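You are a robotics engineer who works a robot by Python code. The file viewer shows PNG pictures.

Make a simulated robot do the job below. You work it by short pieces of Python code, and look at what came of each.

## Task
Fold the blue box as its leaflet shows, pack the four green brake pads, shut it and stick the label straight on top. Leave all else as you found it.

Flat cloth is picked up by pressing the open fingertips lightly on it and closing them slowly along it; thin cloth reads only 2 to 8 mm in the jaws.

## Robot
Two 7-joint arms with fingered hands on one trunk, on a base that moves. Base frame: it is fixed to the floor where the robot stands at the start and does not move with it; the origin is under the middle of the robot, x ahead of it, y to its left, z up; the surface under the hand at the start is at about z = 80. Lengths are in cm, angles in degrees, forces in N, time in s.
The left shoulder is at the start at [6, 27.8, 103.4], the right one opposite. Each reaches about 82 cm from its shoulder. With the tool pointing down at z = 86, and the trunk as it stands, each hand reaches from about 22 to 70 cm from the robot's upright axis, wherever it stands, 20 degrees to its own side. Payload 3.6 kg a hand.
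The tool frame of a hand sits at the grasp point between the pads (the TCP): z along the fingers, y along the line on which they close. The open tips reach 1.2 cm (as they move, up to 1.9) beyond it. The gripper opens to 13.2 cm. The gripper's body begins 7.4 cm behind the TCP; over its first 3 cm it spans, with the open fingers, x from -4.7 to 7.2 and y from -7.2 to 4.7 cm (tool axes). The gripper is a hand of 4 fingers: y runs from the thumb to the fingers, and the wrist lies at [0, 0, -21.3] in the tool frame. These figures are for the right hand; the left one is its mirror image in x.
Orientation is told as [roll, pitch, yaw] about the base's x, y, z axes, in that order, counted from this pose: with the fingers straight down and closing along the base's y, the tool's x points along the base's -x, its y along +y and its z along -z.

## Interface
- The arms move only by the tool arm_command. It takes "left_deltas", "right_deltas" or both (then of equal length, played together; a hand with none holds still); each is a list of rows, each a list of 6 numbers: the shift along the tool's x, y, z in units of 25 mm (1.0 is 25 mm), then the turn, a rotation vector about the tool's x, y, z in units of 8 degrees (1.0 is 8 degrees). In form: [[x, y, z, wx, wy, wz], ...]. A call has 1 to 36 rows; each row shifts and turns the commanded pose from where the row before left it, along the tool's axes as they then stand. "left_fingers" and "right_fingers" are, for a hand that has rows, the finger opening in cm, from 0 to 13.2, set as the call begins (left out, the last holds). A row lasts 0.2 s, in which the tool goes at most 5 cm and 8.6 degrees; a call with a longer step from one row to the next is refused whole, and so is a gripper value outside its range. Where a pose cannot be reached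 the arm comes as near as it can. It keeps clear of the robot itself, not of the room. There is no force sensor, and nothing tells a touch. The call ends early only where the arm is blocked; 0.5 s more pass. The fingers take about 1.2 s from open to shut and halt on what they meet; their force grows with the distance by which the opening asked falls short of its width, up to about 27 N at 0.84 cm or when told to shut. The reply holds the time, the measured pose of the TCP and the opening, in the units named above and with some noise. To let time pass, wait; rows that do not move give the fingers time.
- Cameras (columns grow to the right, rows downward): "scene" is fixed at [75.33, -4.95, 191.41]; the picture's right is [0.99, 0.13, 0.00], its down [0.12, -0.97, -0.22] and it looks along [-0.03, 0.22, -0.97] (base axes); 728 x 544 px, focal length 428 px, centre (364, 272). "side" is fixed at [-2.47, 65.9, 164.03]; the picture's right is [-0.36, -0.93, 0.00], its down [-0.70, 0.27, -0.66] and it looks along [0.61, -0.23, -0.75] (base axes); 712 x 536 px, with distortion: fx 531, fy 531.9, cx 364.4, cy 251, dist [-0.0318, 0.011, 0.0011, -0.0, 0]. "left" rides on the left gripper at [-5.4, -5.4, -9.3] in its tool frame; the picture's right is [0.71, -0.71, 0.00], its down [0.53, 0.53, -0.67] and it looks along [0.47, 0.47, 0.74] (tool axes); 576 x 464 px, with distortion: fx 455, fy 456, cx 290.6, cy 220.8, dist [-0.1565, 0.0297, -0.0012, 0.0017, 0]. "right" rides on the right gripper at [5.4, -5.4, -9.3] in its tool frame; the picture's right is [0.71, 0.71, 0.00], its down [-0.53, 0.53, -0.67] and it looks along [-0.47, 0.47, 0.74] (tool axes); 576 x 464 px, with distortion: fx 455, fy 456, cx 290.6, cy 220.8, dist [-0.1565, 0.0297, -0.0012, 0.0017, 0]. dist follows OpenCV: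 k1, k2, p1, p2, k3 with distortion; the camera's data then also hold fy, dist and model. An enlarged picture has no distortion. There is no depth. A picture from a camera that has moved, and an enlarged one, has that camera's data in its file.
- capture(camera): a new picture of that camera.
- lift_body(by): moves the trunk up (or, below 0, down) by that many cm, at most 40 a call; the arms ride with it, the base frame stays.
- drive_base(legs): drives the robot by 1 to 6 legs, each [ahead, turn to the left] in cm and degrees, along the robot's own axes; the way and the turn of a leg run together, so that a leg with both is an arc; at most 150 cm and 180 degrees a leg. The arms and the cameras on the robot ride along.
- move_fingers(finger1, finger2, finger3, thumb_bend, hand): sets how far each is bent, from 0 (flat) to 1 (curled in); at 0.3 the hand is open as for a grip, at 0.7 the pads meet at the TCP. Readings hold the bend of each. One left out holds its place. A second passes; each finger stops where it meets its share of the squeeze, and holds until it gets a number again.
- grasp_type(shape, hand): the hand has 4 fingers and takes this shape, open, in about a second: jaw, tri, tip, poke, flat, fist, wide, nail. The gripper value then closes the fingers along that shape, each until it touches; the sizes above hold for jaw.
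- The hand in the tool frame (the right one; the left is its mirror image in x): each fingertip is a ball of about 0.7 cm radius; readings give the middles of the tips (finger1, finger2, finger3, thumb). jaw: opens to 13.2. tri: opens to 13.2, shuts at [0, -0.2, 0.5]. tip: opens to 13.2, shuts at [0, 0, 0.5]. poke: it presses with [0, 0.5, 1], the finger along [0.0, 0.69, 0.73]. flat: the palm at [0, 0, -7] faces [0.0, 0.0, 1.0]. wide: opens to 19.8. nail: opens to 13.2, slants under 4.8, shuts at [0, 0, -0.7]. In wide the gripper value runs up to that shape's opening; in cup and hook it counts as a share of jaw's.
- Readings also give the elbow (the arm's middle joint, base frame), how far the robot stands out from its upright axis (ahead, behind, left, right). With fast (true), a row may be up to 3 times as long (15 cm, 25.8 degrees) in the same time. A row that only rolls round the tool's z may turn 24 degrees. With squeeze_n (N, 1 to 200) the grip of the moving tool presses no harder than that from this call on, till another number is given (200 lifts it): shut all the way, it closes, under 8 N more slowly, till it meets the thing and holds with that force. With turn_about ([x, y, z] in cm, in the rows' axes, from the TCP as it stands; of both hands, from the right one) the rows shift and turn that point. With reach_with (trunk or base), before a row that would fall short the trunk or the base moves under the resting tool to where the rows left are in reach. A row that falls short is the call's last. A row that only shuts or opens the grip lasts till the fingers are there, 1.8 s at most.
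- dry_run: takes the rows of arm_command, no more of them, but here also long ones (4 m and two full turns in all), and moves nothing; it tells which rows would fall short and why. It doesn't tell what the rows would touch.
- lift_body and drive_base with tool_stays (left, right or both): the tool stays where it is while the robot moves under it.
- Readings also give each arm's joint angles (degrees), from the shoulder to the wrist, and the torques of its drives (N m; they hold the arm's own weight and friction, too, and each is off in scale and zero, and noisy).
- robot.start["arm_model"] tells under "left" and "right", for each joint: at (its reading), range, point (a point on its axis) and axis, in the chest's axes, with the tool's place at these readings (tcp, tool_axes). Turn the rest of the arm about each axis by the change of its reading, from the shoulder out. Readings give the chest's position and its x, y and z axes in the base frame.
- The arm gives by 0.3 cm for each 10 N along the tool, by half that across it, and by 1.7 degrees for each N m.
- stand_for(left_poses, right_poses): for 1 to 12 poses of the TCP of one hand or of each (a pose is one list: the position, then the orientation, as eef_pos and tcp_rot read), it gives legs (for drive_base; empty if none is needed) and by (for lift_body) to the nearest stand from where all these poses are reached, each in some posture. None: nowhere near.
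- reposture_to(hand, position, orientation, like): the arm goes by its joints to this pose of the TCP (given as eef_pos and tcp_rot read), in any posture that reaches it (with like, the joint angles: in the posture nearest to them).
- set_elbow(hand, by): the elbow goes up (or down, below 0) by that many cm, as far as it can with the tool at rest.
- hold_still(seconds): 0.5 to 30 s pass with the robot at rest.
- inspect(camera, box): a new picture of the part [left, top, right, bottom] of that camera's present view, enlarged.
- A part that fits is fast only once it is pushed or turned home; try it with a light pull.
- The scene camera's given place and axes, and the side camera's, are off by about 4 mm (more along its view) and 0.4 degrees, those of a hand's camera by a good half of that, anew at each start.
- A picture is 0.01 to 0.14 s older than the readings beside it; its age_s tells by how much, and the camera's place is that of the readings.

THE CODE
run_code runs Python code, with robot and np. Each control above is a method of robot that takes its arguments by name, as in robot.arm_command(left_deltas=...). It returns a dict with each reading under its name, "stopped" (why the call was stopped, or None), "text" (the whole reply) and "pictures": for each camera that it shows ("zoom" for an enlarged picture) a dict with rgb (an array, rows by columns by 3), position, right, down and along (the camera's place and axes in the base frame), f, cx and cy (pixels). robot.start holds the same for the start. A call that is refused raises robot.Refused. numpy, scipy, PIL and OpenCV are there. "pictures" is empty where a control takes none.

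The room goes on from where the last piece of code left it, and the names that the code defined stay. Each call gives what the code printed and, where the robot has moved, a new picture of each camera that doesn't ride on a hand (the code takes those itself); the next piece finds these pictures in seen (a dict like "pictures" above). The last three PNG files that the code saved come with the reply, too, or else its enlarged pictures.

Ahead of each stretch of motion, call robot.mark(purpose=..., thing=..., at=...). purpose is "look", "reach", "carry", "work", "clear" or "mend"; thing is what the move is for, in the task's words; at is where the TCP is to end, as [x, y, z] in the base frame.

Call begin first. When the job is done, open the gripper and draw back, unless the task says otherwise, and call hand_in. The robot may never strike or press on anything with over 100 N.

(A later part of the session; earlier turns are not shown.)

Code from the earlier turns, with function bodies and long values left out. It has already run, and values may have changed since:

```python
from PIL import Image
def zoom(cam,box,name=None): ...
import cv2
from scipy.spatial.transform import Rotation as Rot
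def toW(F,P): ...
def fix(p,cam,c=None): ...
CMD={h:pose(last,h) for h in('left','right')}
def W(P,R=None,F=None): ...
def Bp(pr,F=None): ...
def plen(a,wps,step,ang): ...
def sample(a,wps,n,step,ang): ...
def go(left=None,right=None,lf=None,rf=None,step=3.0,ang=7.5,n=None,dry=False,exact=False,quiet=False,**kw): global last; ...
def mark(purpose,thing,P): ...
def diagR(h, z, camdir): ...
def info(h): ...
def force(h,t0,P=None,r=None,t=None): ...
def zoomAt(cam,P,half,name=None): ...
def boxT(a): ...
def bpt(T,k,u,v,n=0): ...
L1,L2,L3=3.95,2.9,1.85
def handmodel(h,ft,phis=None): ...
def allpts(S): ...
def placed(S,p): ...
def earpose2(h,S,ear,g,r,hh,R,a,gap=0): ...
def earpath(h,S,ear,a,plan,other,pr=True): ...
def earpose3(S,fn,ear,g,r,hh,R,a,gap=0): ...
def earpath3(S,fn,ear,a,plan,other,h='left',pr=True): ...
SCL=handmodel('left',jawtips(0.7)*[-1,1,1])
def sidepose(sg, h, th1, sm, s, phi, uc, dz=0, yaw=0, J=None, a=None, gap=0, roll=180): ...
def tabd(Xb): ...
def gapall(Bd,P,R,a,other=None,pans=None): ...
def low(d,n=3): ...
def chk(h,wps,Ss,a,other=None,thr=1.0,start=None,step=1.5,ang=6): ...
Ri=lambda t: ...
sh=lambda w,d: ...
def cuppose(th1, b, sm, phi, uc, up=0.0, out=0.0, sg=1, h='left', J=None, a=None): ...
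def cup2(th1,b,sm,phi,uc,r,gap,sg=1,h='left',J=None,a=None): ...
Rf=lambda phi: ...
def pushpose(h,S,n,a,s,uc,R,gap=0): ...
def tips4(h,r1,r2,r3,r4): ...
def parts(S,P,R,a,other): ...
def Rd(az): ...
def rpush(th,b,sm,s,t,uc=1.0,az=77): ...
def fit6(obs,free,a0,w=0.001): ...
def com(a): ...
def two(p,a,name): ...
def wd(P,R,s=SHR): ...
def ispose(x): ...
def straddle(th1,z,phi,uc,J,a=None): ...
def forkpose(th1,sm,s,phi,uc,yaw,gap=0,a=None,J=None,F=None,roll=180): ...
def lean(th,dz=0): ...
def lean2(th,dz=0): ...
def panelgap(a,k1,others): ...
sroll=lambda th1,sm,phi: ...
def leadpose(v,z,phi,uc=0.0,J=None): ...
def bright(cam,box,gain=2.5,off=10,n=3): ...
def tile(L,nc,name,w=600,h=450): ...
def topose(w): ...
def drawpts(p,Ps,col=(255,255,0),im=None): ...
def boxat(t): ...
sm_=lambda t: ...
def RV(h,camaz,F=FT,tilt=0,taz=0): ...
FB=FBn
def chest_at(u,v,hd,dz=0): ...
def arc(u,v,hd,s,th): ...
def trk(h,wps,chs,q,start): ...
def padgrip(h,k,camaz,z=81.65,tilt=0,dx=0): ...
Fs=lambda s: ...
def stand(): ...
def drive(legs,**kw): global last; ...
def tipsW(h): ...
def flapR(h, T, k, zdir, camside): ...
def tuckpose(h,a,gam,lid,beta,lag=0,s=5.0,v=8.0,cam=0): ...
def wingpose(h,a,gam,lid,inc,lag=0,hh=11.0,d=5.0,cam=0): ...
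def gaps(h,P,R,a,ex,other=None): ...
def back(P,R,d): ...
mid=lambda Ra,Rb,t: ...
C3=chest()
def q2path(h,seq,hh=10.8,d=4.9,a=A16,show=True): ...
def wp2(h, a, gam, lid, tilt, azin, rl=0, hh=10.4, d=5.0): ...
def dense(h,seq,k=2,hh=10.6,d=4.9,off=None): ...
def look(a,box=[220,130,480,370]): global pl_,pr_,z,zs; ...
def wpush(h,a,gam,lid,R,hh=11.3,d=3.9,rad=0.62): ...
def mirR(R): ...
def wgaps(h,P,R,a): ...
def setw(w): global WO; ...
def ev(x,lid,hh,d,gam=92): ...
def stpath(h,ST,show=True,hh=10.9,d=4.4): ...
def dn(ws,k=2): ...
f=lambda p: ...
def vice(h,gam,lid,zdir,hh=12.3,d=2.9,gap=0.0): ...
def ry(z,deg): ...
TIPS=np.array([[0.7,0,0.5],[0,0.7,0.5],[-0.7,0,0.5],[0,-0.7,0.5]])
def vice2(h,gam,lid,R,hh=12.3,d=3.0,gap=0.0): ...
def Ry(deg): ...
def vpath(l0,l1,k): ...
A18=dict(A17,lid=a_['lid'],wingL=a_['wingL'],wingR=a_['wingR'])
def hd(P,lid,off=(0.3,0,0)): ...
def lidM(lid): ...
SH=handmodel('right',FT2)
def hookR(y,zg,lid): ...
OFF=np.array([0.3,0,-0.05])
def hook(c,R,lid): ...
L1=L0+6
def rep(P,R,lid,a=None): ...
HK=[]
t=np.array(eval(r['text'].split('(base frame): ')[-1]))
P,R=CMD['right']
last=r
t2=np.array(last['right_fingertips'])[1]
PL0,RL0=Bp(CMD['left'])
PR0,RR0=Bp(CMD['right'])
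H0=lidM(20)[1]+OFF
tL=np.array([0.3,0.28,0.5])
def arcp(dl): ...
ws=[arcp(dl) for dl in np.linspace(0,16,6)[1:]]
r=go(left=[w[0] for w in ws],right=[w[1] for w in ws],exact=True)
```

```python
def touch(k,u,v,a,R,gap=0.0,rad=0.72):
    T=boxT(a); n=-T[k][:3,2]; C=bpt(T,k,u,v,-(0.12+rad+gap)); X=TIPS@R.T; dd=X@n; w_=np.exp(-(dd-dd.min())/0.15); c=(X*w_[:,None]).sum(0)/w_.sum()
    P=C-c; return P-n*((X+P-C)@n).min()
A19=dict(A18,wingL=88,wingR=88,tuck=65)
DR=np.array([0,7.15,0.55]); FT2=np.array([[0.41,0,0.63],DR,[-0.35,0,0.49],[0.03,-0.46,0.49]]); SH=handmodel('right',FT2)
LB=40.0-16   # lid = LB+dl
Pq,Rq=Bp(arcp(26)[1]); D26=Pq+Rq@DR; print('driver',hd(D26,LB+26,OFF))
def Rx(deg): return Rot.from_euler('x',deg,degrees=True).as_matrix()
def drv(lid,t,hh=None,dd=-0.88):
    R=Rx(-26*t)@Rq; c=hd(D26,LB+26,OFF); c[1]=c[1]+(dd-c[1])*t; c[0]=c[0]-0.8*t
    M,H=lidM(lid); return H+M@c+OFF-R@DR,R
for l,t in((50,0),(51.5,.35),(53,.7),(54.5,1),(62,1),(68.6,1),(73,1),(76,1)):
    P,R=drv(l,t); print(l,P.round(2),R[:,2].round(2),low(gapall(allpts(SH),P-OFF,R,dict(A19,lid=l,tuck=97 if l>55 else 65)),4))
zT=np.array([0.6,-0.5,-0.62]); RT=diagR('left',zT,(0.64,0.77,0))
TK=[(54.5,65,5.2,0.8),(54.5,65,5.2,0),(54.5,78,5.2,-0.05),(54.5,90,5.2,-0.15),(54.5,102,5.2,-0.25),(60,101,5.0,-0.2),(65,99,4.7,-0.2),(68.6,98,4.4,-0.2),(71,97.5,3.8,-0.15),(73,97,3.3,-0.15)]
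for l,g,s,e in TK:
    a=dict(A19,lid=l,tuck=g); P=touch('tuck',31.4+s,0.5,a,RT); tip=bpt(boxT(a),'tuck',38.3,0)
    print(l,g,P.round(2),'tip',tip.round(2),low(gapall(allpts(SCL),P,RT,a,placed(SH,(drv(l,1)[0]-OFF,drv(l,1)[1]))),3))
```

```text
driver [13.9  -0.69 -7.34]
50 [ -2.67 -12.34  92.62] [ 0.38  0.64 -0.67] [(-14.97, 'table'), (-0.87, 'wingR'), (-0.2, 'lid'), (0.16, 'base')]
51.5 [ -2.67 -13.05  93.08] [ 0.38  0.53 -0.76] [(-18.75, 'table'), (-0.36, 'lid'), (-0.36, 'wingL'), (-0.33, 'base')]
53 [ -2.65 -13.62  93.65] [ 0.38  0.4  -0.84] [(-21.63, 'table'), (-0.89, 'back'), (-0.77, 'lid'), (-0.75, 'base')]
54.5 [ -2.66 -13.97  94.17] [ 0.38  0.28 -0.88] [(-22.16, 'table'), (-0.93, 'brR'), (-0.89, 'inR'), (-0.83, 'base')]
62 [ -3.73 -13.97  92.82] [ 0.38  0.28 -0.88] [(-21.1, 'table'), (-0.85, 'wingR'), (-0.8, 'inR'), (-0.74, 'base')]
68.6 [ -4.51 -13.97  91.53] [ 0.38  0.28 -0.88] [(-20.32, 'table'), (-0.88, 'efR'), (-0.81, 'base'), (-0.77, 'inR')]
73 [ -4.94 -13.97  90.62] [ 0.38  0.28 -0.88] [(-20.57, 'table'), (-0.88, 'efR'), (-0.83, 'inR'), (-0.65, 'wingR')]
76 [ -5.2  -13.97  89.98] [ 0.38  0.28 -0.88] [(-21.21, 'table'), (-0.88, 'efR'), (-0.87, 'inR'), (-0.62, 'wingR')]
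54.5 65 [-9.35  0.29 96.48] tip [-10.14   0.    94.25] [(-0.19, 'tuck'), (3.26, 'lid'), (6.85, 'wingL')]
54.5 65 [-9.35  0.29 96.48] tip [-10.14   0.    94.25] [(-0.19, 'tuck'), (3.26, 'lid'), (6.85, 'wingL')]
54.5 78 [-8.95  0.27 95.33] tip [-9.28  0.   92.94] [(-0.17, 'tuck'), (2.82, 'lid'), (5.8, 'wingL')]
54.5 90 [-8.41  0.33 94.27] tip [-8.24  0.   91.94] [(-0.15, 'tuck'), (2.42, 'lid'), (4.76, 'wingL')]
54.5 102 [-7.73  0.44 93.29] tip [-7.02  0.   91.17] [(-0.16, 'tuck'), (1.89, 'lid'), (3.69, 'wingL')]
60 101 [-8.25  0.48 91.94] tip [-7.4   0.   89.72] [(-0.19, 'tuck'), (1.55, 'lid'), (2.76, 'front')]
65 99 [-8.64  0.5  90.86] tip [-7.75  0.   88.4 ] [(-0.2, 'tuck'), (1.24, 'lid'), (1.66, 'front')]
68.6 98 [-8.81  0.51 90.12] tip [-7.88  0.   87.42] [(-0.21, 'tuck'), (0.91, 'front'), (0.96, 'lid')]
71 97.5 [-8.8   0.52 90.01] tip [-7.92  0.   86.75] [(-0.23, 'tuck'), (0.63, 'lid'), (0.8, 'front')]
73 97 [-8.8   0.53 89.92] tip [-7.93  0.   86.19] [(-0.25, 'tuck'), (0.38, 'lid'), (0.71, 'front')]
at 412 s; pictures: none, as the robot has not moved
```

```python
L1=float(np.linalg.norm(SCL['f2'][6,:3]-SCL['f2'][0,:3])); print(L1,L2,L3)
SH=handmodel('right',FT2)
for l,t in((50,0),(51.5,.35),(53,.7),(54.5,1),(62,1),(68.6,1),(73,1),(76,1)):
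    P,R=drv(l,t); print(l,P.round(2),R[:,2].round(2),low(gapall(allpts(SH),P-OFF,R,dict(A19,lid=l,tuck=97 if l>55 else 65,wingR=88 if t>0.3 else 95)),4))
for l,g,s,e in TK:
    a=dict(A19,lid=l,tuck=g); P=touch('tuck',31.4+s,0.5,a,RT); print(l,g,round(gapall(allpts(SCL),P,RT,a,placed(SH,(drv(l,1)[0]-OFF,drv(l,1)[1])))['hand'],1),end='; ')
# left: from wing to tuck
Pl,Rl=Bp(arcp(26)[0]); print(Pl,Rl[:,2])
a=dict(A19,lid=54.5); pre=touch('tuck',31.4+5.2,0.5,a,RT,gap=1.2)
LW=[W(Pl+(0,2.0,0.8),Rl),W(np.array([-7.5,13.6,98.0]),mid(Rl,RT,0.45)),W(np.array([-9.6,7.5,99.0]),mid(Rl,RT,0.85)),W(pre+OFF,RT)]
for aa in(dict(A19,lid=50),a): chk('left',LW,[SCL],aa,start=LW[0],thr=0.9)
lp=[W(touch('tuck',31.4+s,0.5,dict(A19,lid=l,tuck=g),RT,gap=e)+OFF,RT) for l,g,s,e in TK[1:]]
trk('left',[arcp(26)[0]]+LW+lp[-1:],C3,np.array(last['left_joint angles']),CMD['left'])
trk('right',[arcp(26)[1],W(*drv(54.5,1)),W(*drv(73,1))],C3,np.array(last['right_joint angles']),CMD['right'])
```

```text
3.9499999999999997 2.9 1.85
50 [ -2.67 -12.34  92.62] [ 0.38  0.64 -0.67] [(-0.2, 'lid'), (-0.12, 'wingR'), (-0.08, 'tuck'), (3.41, 'brR')]
51.5 [ -2.67 -13.05  93.08] [ 0.38  0.53 -0.76] [(-0.1, 'lid'), (0.12, 'wingR'), (0.31, 'tuck'), (3.99, 'brR')]
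53 [ -2.65 -13.62  93.65] [ 0.38  0.4  -0.84] [(-0.03, 'lid'), (0.67, 'tuck'), (0.77, 'wingR'), (4.6, 'brR')]
54.5 [ -2.66 -13.97  94.17] [ 0.38  0.28 -0.88] [(0.03, 'lid'), (0.96, 'tuck'), (1.2, 'wingR'), (5.13, 'brR')]
62 [ -3.73 -13.97  92.82] [ 0.38  0.28 -0.88] [(0.03, 'lid'), (1.21, 'wingR'), (1.23, 'tuck'), (3.8, 'brR')]
68.6 [ -4.51 -13.97  91.53] [ 0.38  0.28 -0.88] [(0.03, 'lid'), (1.22, 'wingR'), (1.44, 'tuck'), (2.55, 'brR')]
73 [ -4.94 -13.97  90.62] [ 0.38  0.28 -0.88] [(0.03, 'lid'), (1.22, 'wingR'), (1.55, 'tuck'), (1.7, 'brR')]
76 [ -5.2  -13.97  89.98] [ 0.38  0.28 -0.88] [(0.03, 'lid'), (1.13, 'brR'), (1.13, 'sideR'), (1.23, 'wingR')]
54.5 65 8.7; 54.5 65 8.7; 54.5 78 8.4; 54.5 90 8.2; 54.5 102 8.1; 60 101 8.0; 65 99 7.9; 68.6 98 7.8; 71 97.5 7.5; 73 97 7.3; [-3.03 12.48 91.83] [ 0.47 -0.83 -0.31]
  5 / 14 [-8.12 11.8  98.3 ] [(0.62, 'tuck'), (2.92, 'lid')]
  6 / 14 [-8.6  10.4  98.52] [(0.34, 'tuck'), (3.37, 'lid')]
  7 / 14 [-9.08  9.   98.75] [(0.74, 'tuck'), (3.91, 'lid')]
  10 / 14 [-9.6   4.68 98.41] [(0.68, 'tuck'), (4.38, 'lid')]
  11 / 14 [-9.59  3.22 98.11] [(0.41, 'tuck'), (4.35, 'lid')]
  12 / 14 [-9.59  1.75 97.81] [(0.14, 'tuck'), (4.33, 'lid')]
  13 / 14 [-9.59  0.29 97.5 ] [(-0.13, 'tuck'), (4.31, 'lid')]
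left worst (-0.13, 'tuck')
  13 / 14 [-9.59  0.29 97.5 ] [(0.83, 'tuck'), (3.6, 'lid')]
left worst (0.83, 'tuck')
left [-4.7  6.2 91.8] q [ 39.  62. -40. 115. -89.  25.  51.] err 0.0 sh [-50.  20. 108.] elbow [-35.  44.  97.] wrist [-15.  24.  98.] d 37.2
left [-4.8  8.2 92.6] q [ 37.  64. -36. 115. -82.  27.  45.] err 0.0 sh [-50.  20. 108.] elbow [-36.  45.  97.] wrist [-15.  26.  99.] d 37.3
left [-9.2  7.3 98. ] q [  43.   69.  -32.  132. -109.   43.   79.] err 0.0 sh [-50.  20. 108.] elbow [-35.  46. 102.] wrist [-20.  22. 108.] d 29.9
left [-11.3   1.2  99. ] q [  60.   56.  -41.  138. -126.   70.   96.] err 0.0 sh [-50.  19. 108.] elbow [-27.  40. 102.] wrist [-24.  13. 112.] d 27.1
left [-11.3  -6.   97.5] q [  69.   40.  -51.  132. -136.   81.  102.] err 0.0 sh [-50.  19. 109.] elbow [-22.  32. 101.] wrist [-24.   5. 111.] d 29.6
left [-10.   -5.8  89.8] q [  60.   40.  -58.  129. -148.   73.   99.] err 0.0 sh [-50.  19. 108.] elbow [-24.  33.  97.] wrist [-23.   5. 103.] d 31.1
right [ -4.3 -18.6  92.6] q [ 64.  61. -55. 116.  77. -48.   1.] err 0.0 sh [-49. -36. 109.] elbow [-26. -58. 104.] wrist [-12. -32. 107.] d 36.8
right [ -4.3 -20.3  94.2] q [ 81.  56. -62. 113.  76. -74.   3.] err 0.0 sh [-49. -36. 109.] elbow [-22. -53. 110.] wrist [-12. -26. 113.] d 37.9
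right [ -6.6 -20.3  90.6] q [ 77.  56. -64. 119.  70. -72.   8.] err 0.0 sh [-49. -36. 109.] elbow [-23. -54. 108.] wrist [-15. -26. 109.] d 35.5
at 412 s; pictures: none, as the robot has not moved
```

```python
zT=np.array([0.52,-0.5,-0.69]); RT=diagR('left',zT,(0.68,0.73,0))
a=dict(A19,lid=54.5); pre=touch('tuck',31.4+5.2,0.5,a,RT,gap=1.0)
LW=[W(Pl+(0,2.0,0.9),Rl),W(np.array([-6.5,14.2,97.6]),mid(Rl,RT,0.42)),W(np.array([-8.8,9.5,98.9]),mid(Rl,RT,0.75)),W(np.array([-9.4,3.5,98.4]),RT),W(pre+OFF,RT)]
chk('left',LW[:2],[SCL],dict(A19,lid=51),start=LW[0],thr=0.7); chk('left',LW[2:],[SCL],a,start=LW[1],thr=0.7)
lp=[W(touch('tuck',31.4+s,0.5,dict(A19,lid=l,tuck=g),RT,gap=e)+OFF,RT) for l,g,s,e in TK[1:]]
trk('left',[arcp(26)[0]]+LW+lp[-1:],C3,np.array(last['left_joint angles']),CMD['left'])
wsA=[arcp(dl) for dl in np.linspace(16,26,4)[1:]]
NL=int(np.ceil(plen(wsA[-1][0],LW,2.4,7.5).sum()))
rowsL=[w[0] for w in wsA]+sample(wsA[-1][0],LW,NL,2.4,7.5)+lp[:4]
rB=[W(*drv(50+4.5*t,t)) for t in(0.25,0.5,0.75,1)]
rowsR=[w[1] for w in wsA]+rB; rowsR+=[rB[-1]]*(len(rowsL)-len(rowsR))
r=go(left=rowsL,right=rowsR,exact=True,dry=True)
if 'every row' in r['text']:
    mark('work','blue box lid',wsA[-1][1][0]); r=go(left=rowsL[:3],right=rowsR[:3],exact=True,quiet=True)
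    mark('work','blue box lid tuck flap',lp[3][0]); r=go(left=rowsL[3:],right=rowsR[3:],exact=True)
    info('right'); info('left')
    look(dict(A19,lid=54.5,tuck=102),[230,200,470,410])
```

```text
left worst (1.16, 'wingL')
  9 / 10 [-9.49  0.26 97.32] [(0.64, 'tuck'), (3.4, 'lid')]
left worst (0.64, 'tuck')
left [-4.7  6.2 91.8] q [ 39.  62. -40. 115. -89.  25.  51.] err 0.0 sh [-50.  20. 108.] elbow [-35.  44.  97.] wrist [-15.  24.  98.] d 37.2
left [-4.8  8.2 92.7] q [ 37.  64. -36. 115. -82.  27.  45.] err 0.0 sh [-50.  20. 108.] elbow [-36.  45.  97.] wrist [-15.  26.  99.] d 37.3
left [-8.2  7.9 97.6] q [  46.   71.  -35.  128. -101.   41.   71.] err 0.0 sh [-50.  20. 108.] elbow [-35.  46. 103.] wrist [-19.  23. 108.] d 31.8
left [-10.5   3.2  98.9] q [  60.   63.  -41.  134. -114.   60.   87.] err 0.0 sh [-50.  19. 108.] elbow [-29.  43. 104.] wrist [-21.  16. 112.] d 29.0
left [-11.1  -2.8  98.4] q [  72.   49.  -50.  131. -122.   75.   96.] err 0.0 sh [-50.  19. 109.] elbow [-23.  36. 105.] wrist [-22.   8. 113.] d 30.1
left [-11.2  -6.   97.3] q [  74.   43.  -53.  129. -126.   77.   98.] err 0.0 sh [-50.  19. 109.] elbow [-22.  32. 104.] wrist [-22.   5. 112.] d 31.2
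left [-10.   -5.7  89.9] q [  65.   42.  -60.  126. -137.   70.   96.] err 0.0 sh [-50.  19. 109.] elbow [-23.  33. 100.] wrist [-21.   5. 105.] d 32.3
17 rows; every row is in reach
left fingertips at the last pose, as now bent (base frame): [[42.4, 47.2, 92.3], [42.1, 46.5, 92.5], [42.5, 46.2, 93.0], [42.7, 46.9, 92.9]]
right fingertips at the last pose, as now bent (base frame): [[51.0, 35.0, 93.5], [50.6, 41.6, 96.2], [51.8, 35.0, 93.8], [51.5, 34.5, 93.5]]
left B [-7.43  0.38 93.09] err [-0.19 -0.13 -0.04] ang 0.3 w 0.0 q [72, 43, -59, 126, -131, 70, 97]
right B [ -2.72 -14.19  94.2 ] err [-0.05 -0.21  0.03] ang 0.3 w 0.02 q [82, 57, -63, 114, 77, -73, 4]
right tips [[-2.85, -13.88, 93.53], [-1.08, -7.56, 96.24], [-2.22, -14.17, 93.86], [-2.65, -14.45, 93.59]] tool [[0.41, 0.0, 0.63], [0.06, 7.09, 0.7], [-0.35, -0.01, 0.49], [0.03, -0.46, 0.49]] tq [10.83, 3.78, 3.97, 1.15, 0.05, -0.1, -0.02]
left tips [[-7.02, 0.57, 92.37], [-7.62, 0.08, 92.5], [-7.22, -0.5, 93.02], [-6.81, 0.18, 92.87]] tool [[-0.59, -0.02, 0.61], [-0.03, 0.51, 0.46], [0.68, 0.01, 0.6], [-0.02, -0.38, 0.57]] tq [10.73, 5.63, 7.9, -0.11, -0.3, 0.12, 0.07]
at 416 s; pictures: scene, side, a.png, b.png, c.png
```

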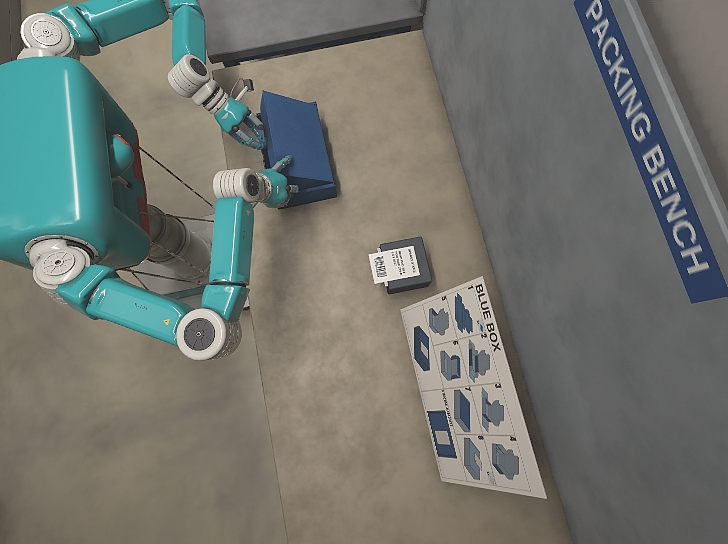

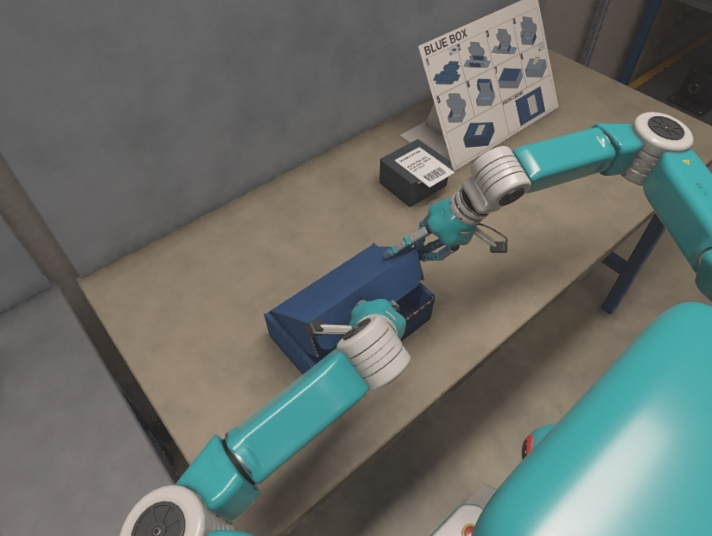

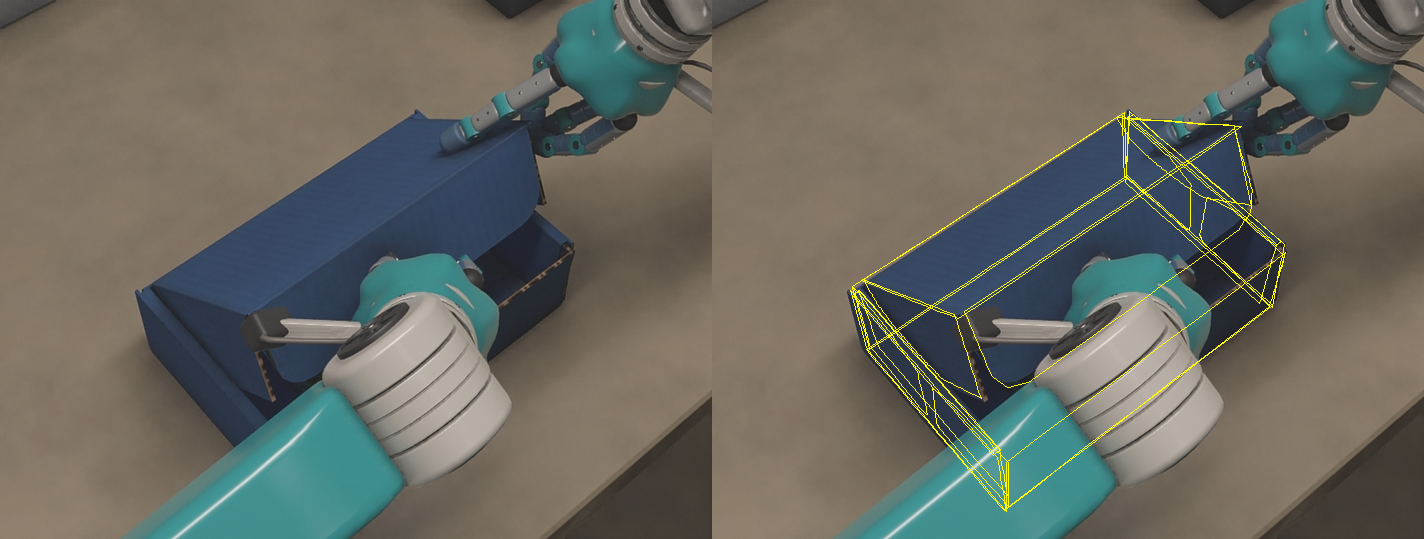

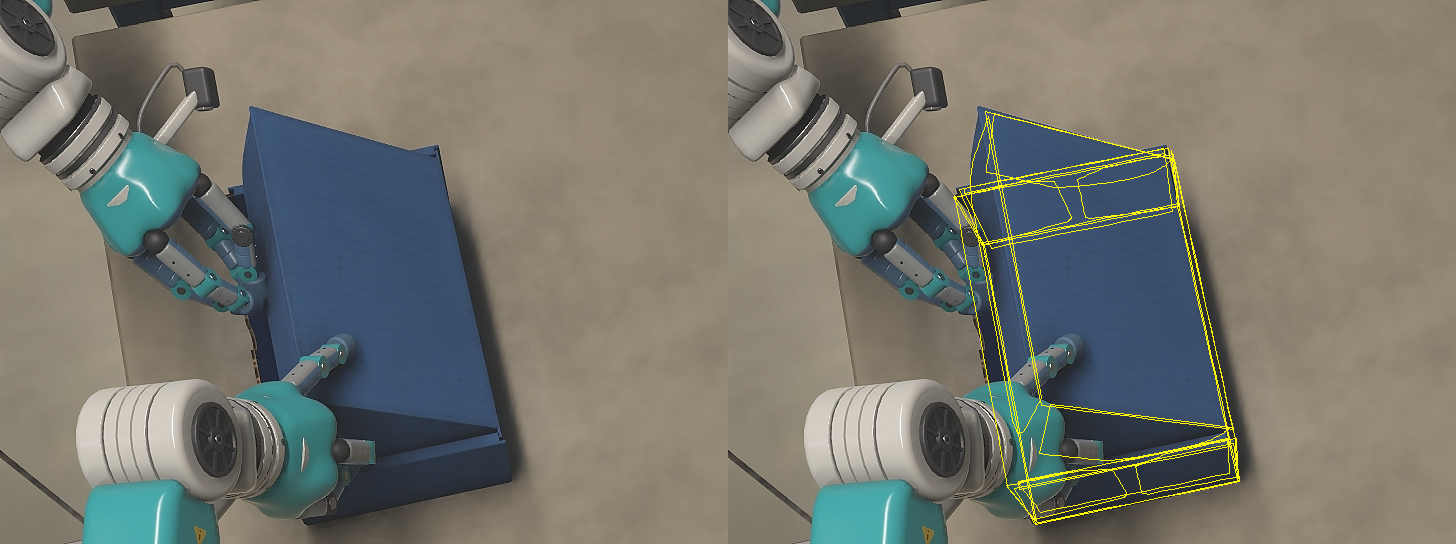

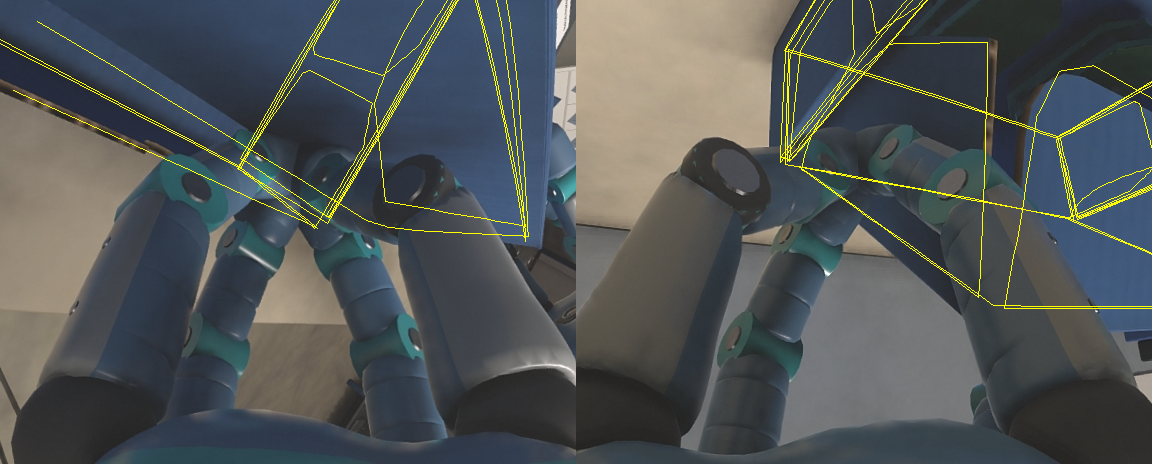

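```python
TK2=[(57.3,101.5,5.1,-0.25),(60,101,5.0,-0.25),(62.5,100.5,4.85,-0.25),(65,100,4.7,-0.25),(67,99.5,4.55,-0.25),(68.6,99,4.35,-0.25),(70.3,98.5,3.95,-0.2),(72,98,3.5,-0.2)]
rowsL=[W(touch('tuck',31.4+s,0.5,dict(A19,lid=l,tuck=g),RT,gap=e)+OFF,RT) for l,g,s,e in TK2]
rowsR=[W(*drv(l,1)) for l,*_ in TK2]
mark('work','blue box lid',rowsR[-1][0])
r=go(left=rowsL,right=rowsR,exact=True)
info('right'); info('left')
look(dict(A19,lid=72,tuck=98),[230,200,470,410])
```

```text
left B [-8.48  0.54 89.84] err [-0.22 -0.04 -0.09] ang 0.2 w 0.0 q [68, 43, -62, 127, -137, 69, 99]
right B [ -4.77 -14.22  91.07] err [ 0.08 -0.25  0.24] ang 1.0 w 0.02 q [79, 57, -65, 120, 71, -71, 9]
right tips [[-4.9, -13.91, 90.4], [-3.03, -7.48, 93.35], [-4.27, -14.21, 90.74], [-4.7, -14.49, 90.45]] tool [[0.41, 0.0, 0.63], [0.02, 7.31, 0.59], [-0.35, -0.01, 0.49], [0.03, -0.46, 0.49]] tq [8.91, 3.06, 2.0, 3.79, 0.82, -0.05, -0.23]
left tips [[-8.07, 0.74, 89.12], [-8.55, 0.13, 89.14], [-8.26, -0.33, 89.77], [-7.86, 0.34, 89.63]] tool [[-0.59, -0.02, 0.61], [0.0, 0.49, 0.65], [0.68, 0.01, 0.6], [-0.02, -0.38, 0.57]] tq [11.11, 4.95, 9.48, -0.19, -0.77, 0.03, 0.07]
at 418 s; pictures: scene, side, a.png, b.png, c.png
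```

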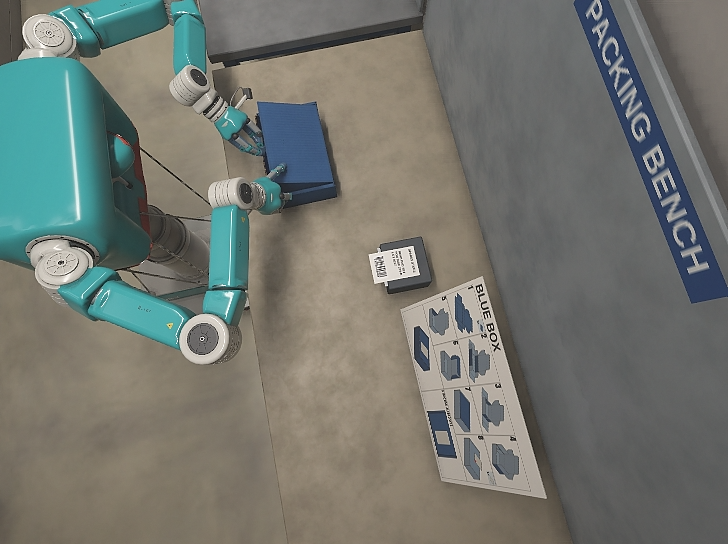

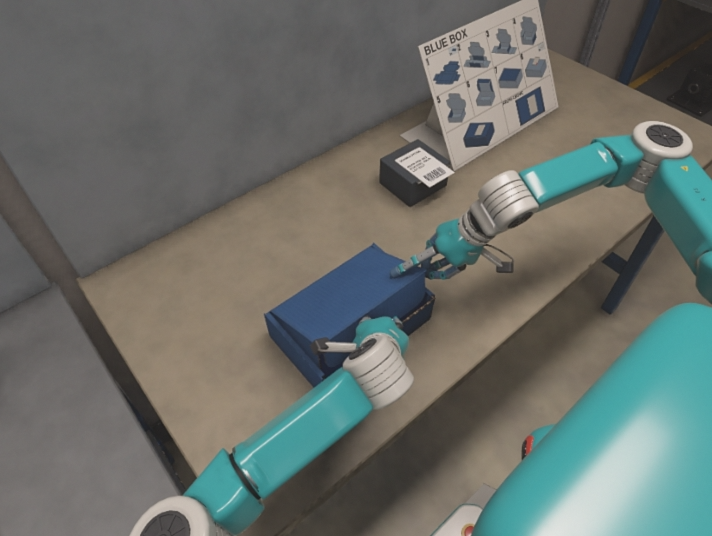

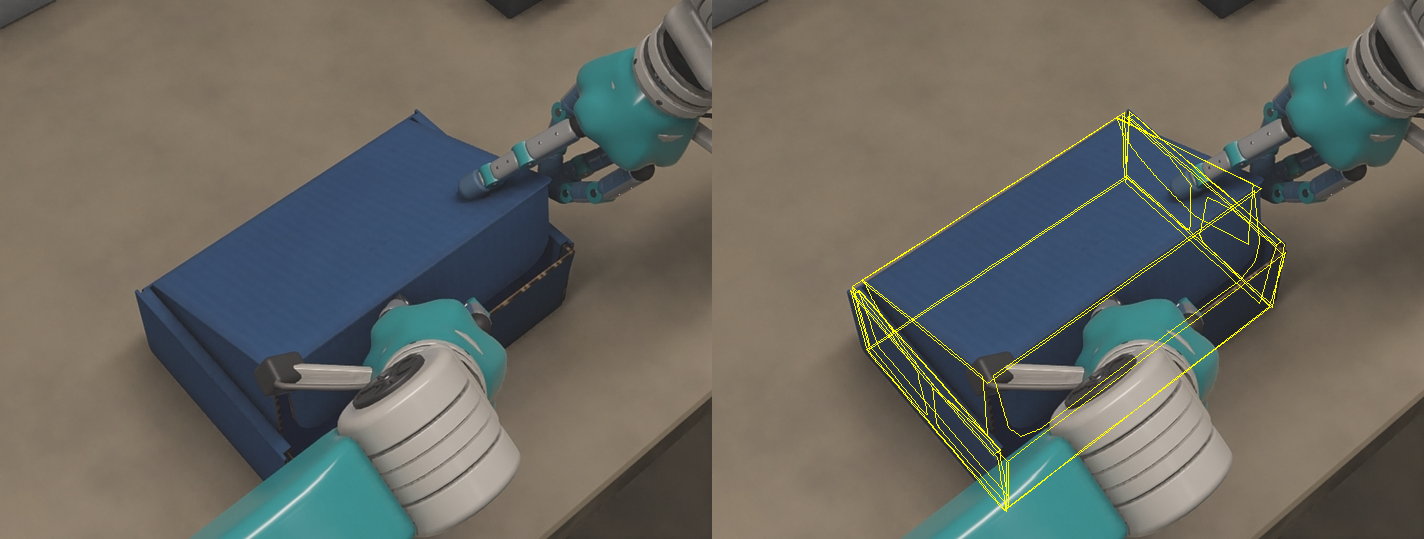

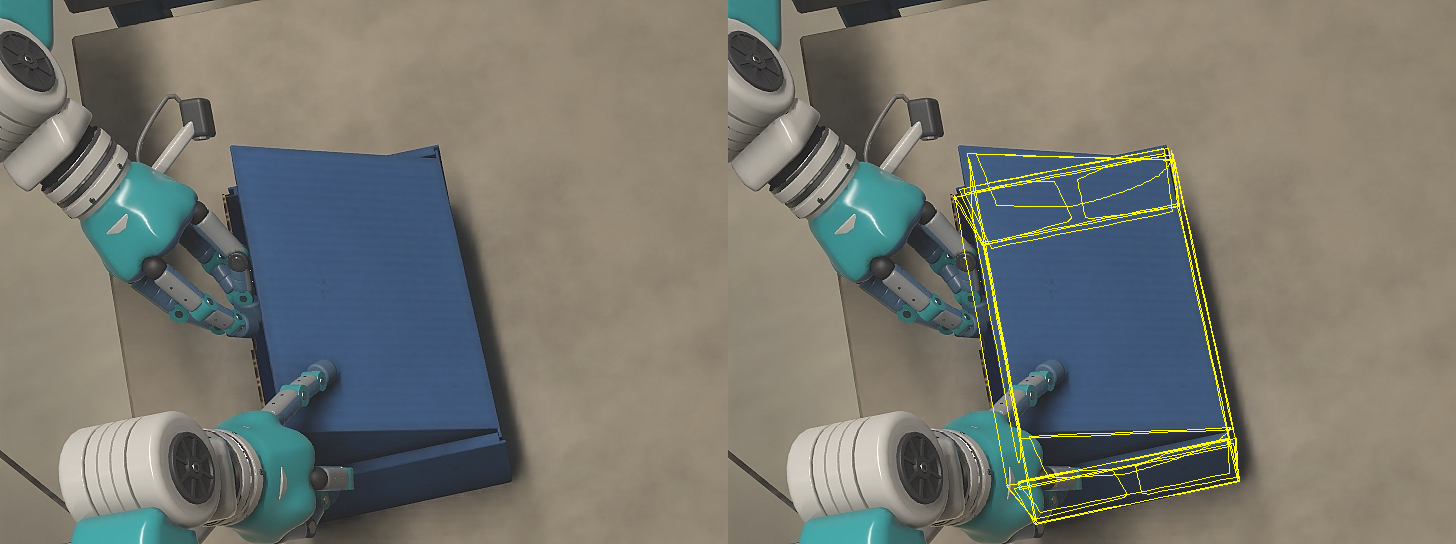

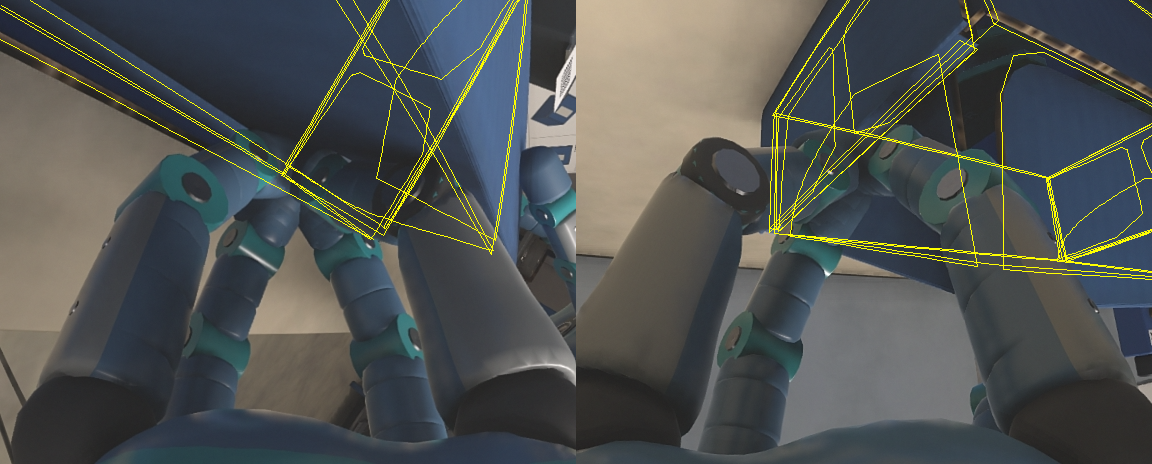

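```python
f=lambda p,g=2.0,s=(712,534):cv2.resize(np.clip(p['rgb'].astype(float)*g,0,255).astype(np.uint8),s)
pa=zoomAt('side',toW(FB,(-8,-9,88)),26); pb=zoom('right',[370,0,576,160]); pc=zoom('left',[0,0,240,180]); pd=zoomAt('side',toW(FB,(-7,10,88)),26)
Image.fromarray(np.vstack([np.hstack([f(pa),f(pb)]),np.hstack([f(pc),f(pd)])])).save('a.png')
print(force('right',np.array([10.83,3.78,3.97,1.15,0.05,-0.1,-0.02])))
```

```text
[-3.55  1.34 -2.76]
at 418 s; pictures: a.png
```

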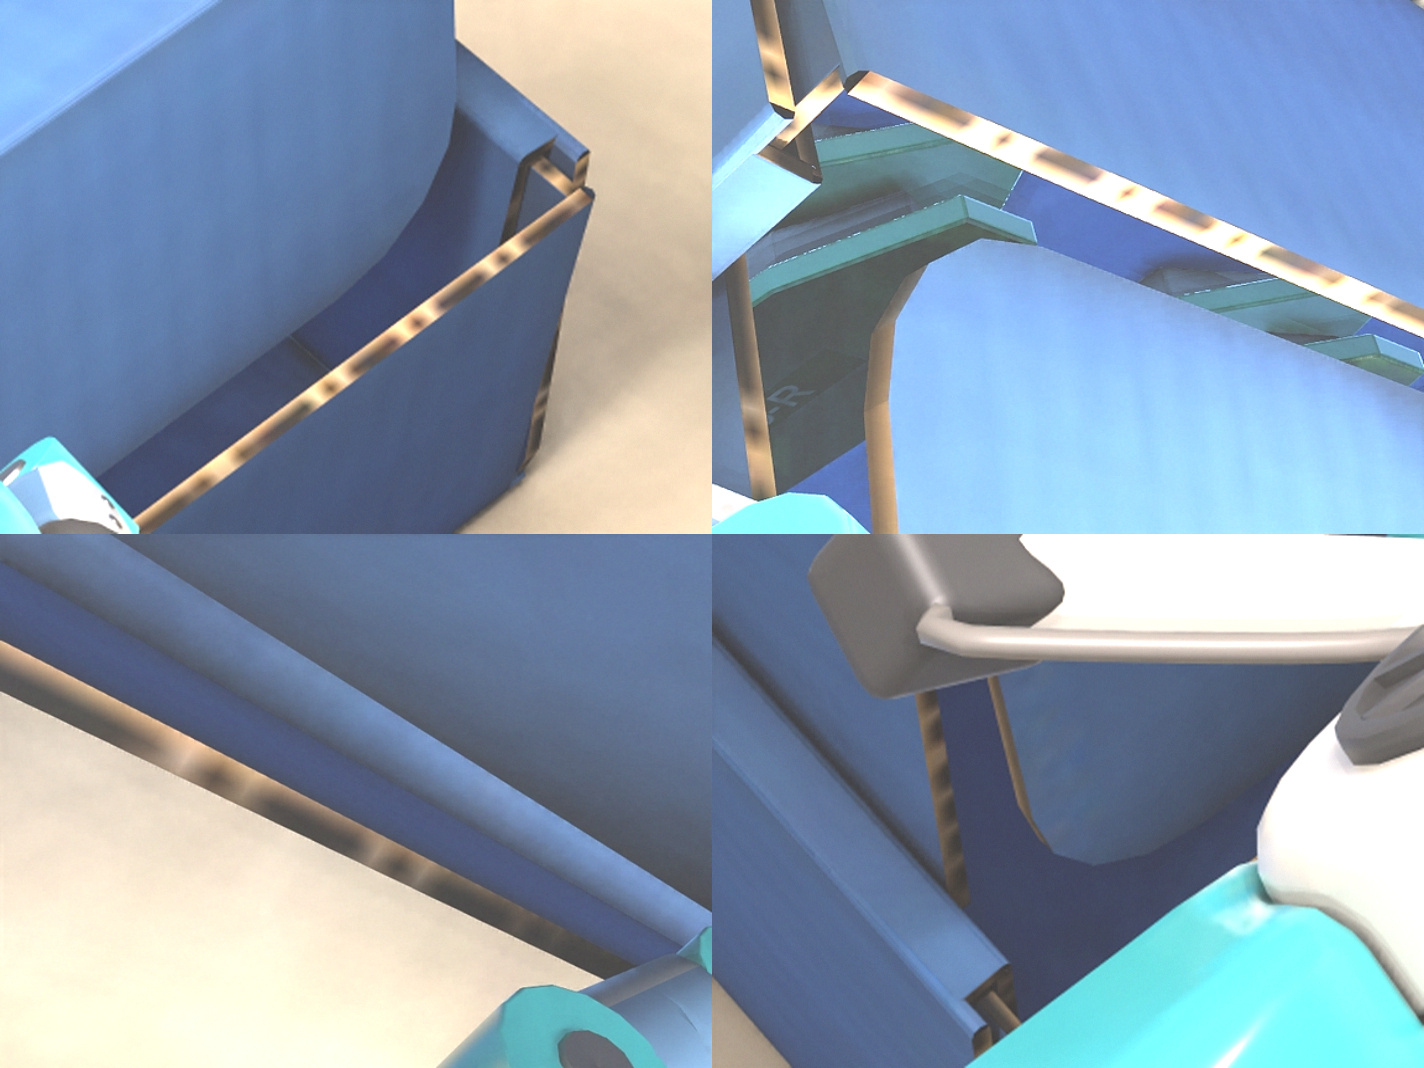

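```python
ls=[73.5,75,76.5,78.5,81,84,87,90,92.5,94.5,96,97]
rowsR=[sh(W(*drv(l,1)),(0,-0.6*min(1,(i+1)/5),0)) for i,l in enumerate(ls)]
Pc,Rc=Bp(CMD['left']); parkL=W(np.array([-7.0,13.0,99.5]),RT)
rowsL=[W(Pc+(-0.05,0,0),Rc),W(Pc+(-0.25,0,0.05),Rc),W(Pc+(-0.9,0.1,0.3),Rc)]
rowsL+=sample(rowsL[-1],[W(Pc+(-2.2,1.5,2.2),Rc),W(np.array([-10.0,7,96.5]),RT),parkL],len(ls)-3,2.5,7)
for i,l in enumerate(ls):
    a=dict(A19,lid=min(l-2,94.4),tuck=97 if i<2 else 92)
    print(l,low(gapall(allpts(SH),*Bp(sh(rowsR[i],-OFF)),a),3),low(gapall(allpts(SCL),*Bp(sh(rowsL[i],-OFF)),a),2))
r=go(left=rowsL,right=rowsR,exact=True,dry=True)
if 'every row' in r['text']:
    mark('work','blue box lid',rowsR[-1][0]); r=go(left=rowsL,right=rowsR,exact=True)
    info('right'); print(force('right',np.array([10.83,3.78,3.97,1.15,0.05,-0.1,-0.02])))
    look(dict(A19,lid=93.5,tuck=86),[230,220,470,410])
```

```text
73.5 [(-0.43, 'lid'), (1.15, 'tuck'), (1.33, 'wingR')] [(-0.52, 'tuck'), (0.01, 'lid')]
75 [(-0.43, 'lid'), (1.2, 'tuck'), (1.44, 'brR')] [(-0.29, 'tuck'), (0.06, 'lid')]
76.5 [(-0.43, 'lid'), (1.24, 'tuck'), (1.25, 'brR')] [(0.23, 'tuck'), (0.56, 'lid')]
78.5 [(-0.43, 'lid'), (1.04, 'brR'), (1.04, 'sideR')] [(1.45, 'tuck'), (1.48, 'lid')]
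81 [(-0.43, 'lid'), (0.87, 'brR'), (0.87, 'sideR')] [(2.29, 'lid'), (2.29, 'tuck')]
84 [(-0.43, 'lid'), (0.68, 'brR'), (0.68, 'sideR')] [(3.23, 'lid'), (3.23, 'tuck')]
87 [(-0.43, 'lid'), (0.67, 'brR'), (0.67, 'sideR')] [(4.64, 'lid'), (4.64, 'tuck')]
90 [(-0.43, 'lid'), (0.68, 'sideR'), (0.78, 'brR')] [(6.38, 'lid'), (6.38, 'tuck')]
92.5 [(-0.43, 'lid'), (0.7, 'sideR'), (1.02, 'brR')] [(7.55, 'lid'), (7.55, 'tuck')]
94.5 [(-0.43, 'lid'), (0.71, 'sideR'), (1.15, 'efR')] [(8.71, 'lid'), (8.71, 'tuck')]
96 [(-0.43, 'lid'), (0.72, 'sideR'), (1.15, 'efR')] [(9.4, 'brL'), (9.4, 'inL')]
97 [(-0.56, 'lid'), (0.73, 'sideR'), (1.15, 'efR')] [(10.17, 'brL'), (10.18, 'inL')]
12 rows; every row is in reach
left fingertips at the last pose, as now bent (base frame): [[38.5, 59.0, 98.8], [38.2, 58.3, 98.8], [38.7, 58.0, 99.4], [38.8, 58.7, 99.3]]
right fingertips at the last pose, as now bent (base frame): [[48.1, 33.4, 84.6], [47.6, 40.1, 87.5], [48.8, 33.3, 84.9], [48.5, 32.9, 84.6]]
left B [-7.21 12.88 99.39] err [-0.21 -0.12 -0.11] ang 0.2 w 0.0 q [69, 69, -47, 131, -107, 62, 82]
right B [ -6.12 -14.51  85.48] err [-0.1   0.07  0.21] ang 1.0 w 0.02 q [72, 57, -68, 122, 62, -68, 11]
right tips [[-6.25, -14.19, 84.81], [-4.42, -7.65, 87.85], [-5.62, -14.49, 85.15], [-6.05, -14.77, 84.86]] tool [[0.41, 0.0, 0.63], [0.0, 7.43, 0.6], [-0.35, -0.01, 0.49], [0.03, -0.46, 0.49]] tq [7.83, 3.57, 1.89, 2.94, 0.37, -0.21, -0.22]
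[-1.13  0.8  -4.03]
at 421 s; pictures: scene, side, a.png, b.png, c.png
```

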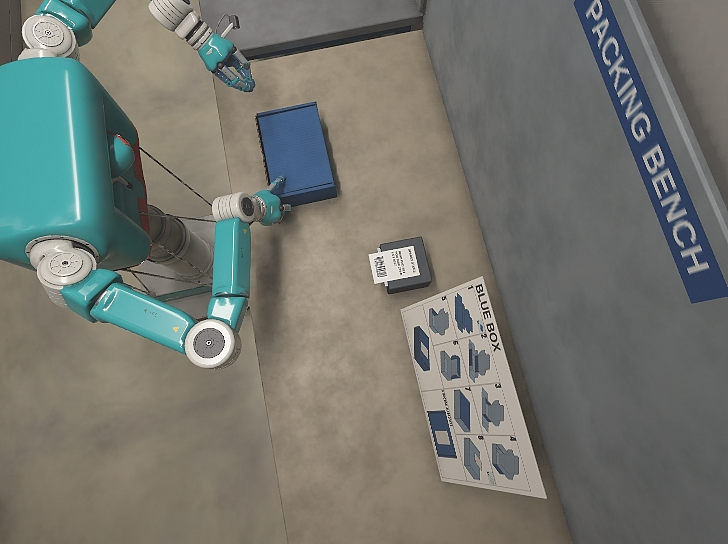

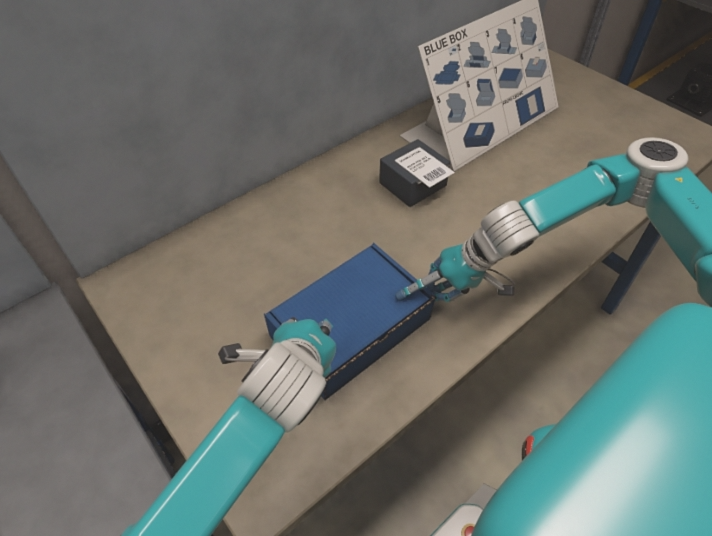

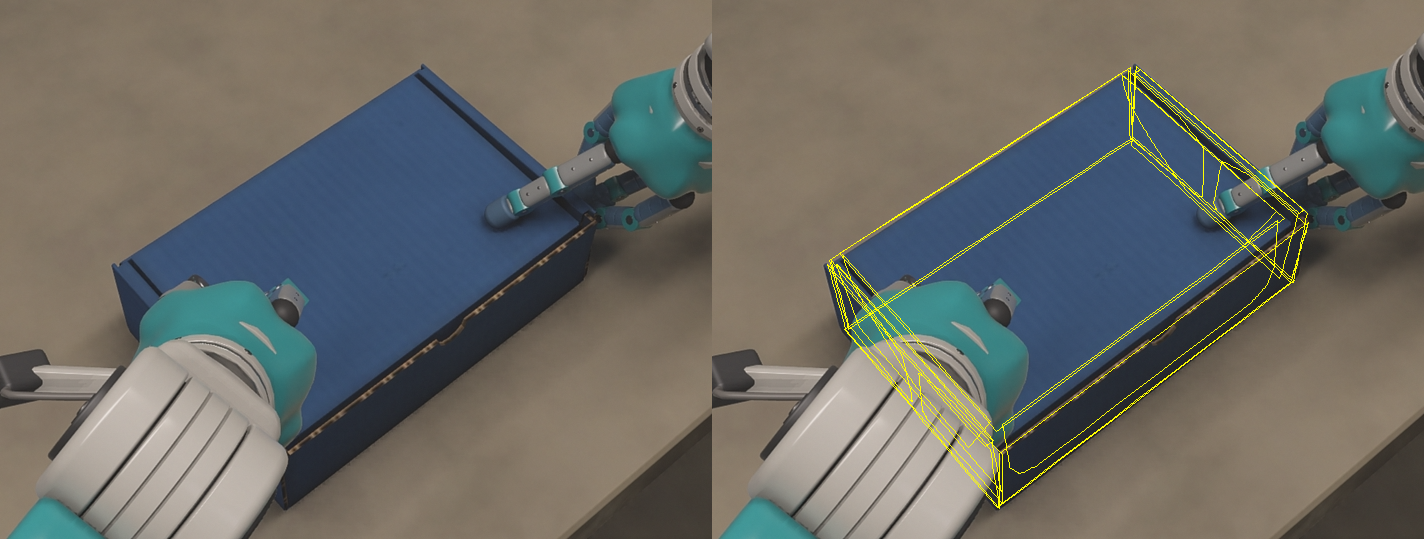

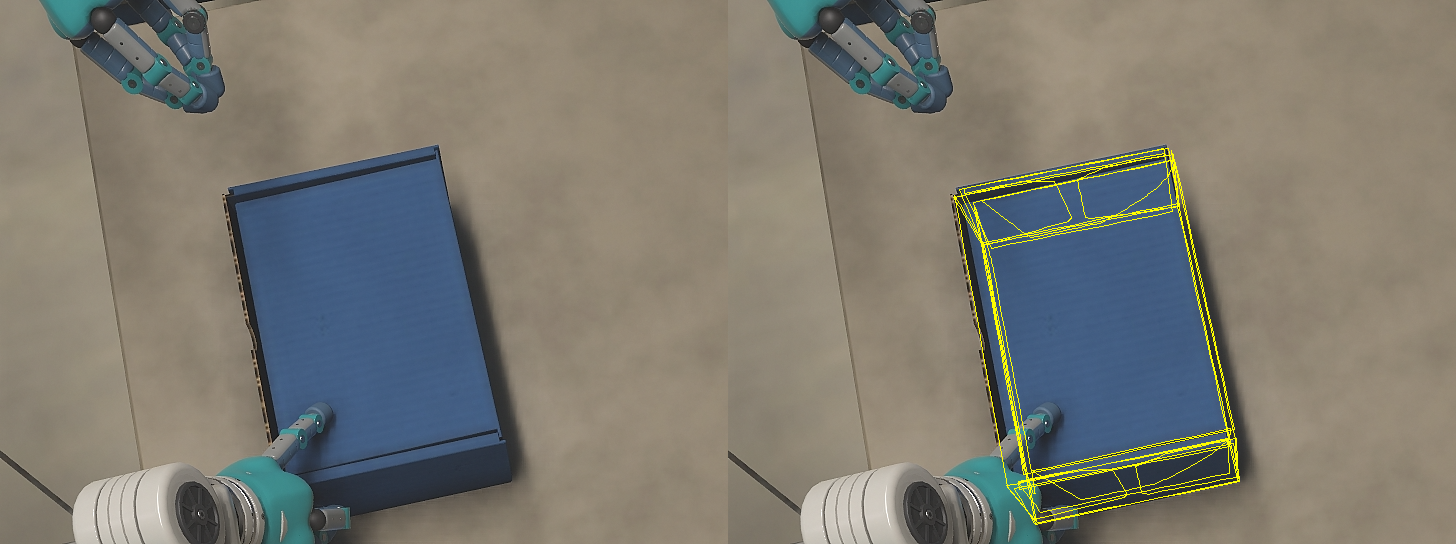

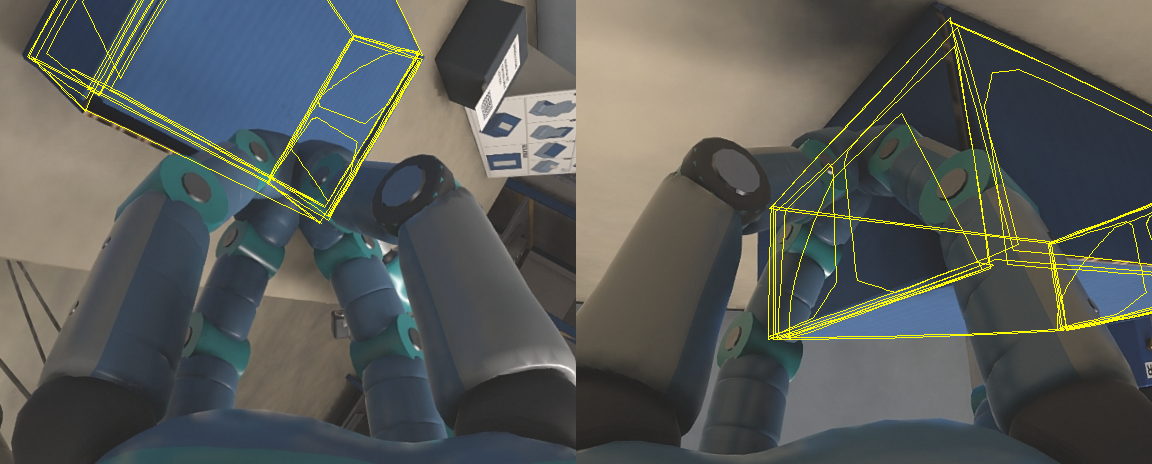

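```python
ls_=fix(zoom('scene',[360,230,440,300]),'scene'); ld_=fix(zoom('side',[370,130,470,215]),'side')
Image.fromarray(ls_['rgb']).save('a.png'); Image.fromarray(ld_['rgb']).save('b.png'); print(ls_['rgb'].shape,ld_['rgb'].shape)
ll_=zoom('left',[420,0,576,190]); Image.fromarray(ll_['rgb']).save('c.png'); print(ll_['rgb'].shape)
```

```text
(544, 728, 3) (539, 712, 3)
(461, 576, 3)
at 421 s; pictures: a.png, b.png, c.png
```

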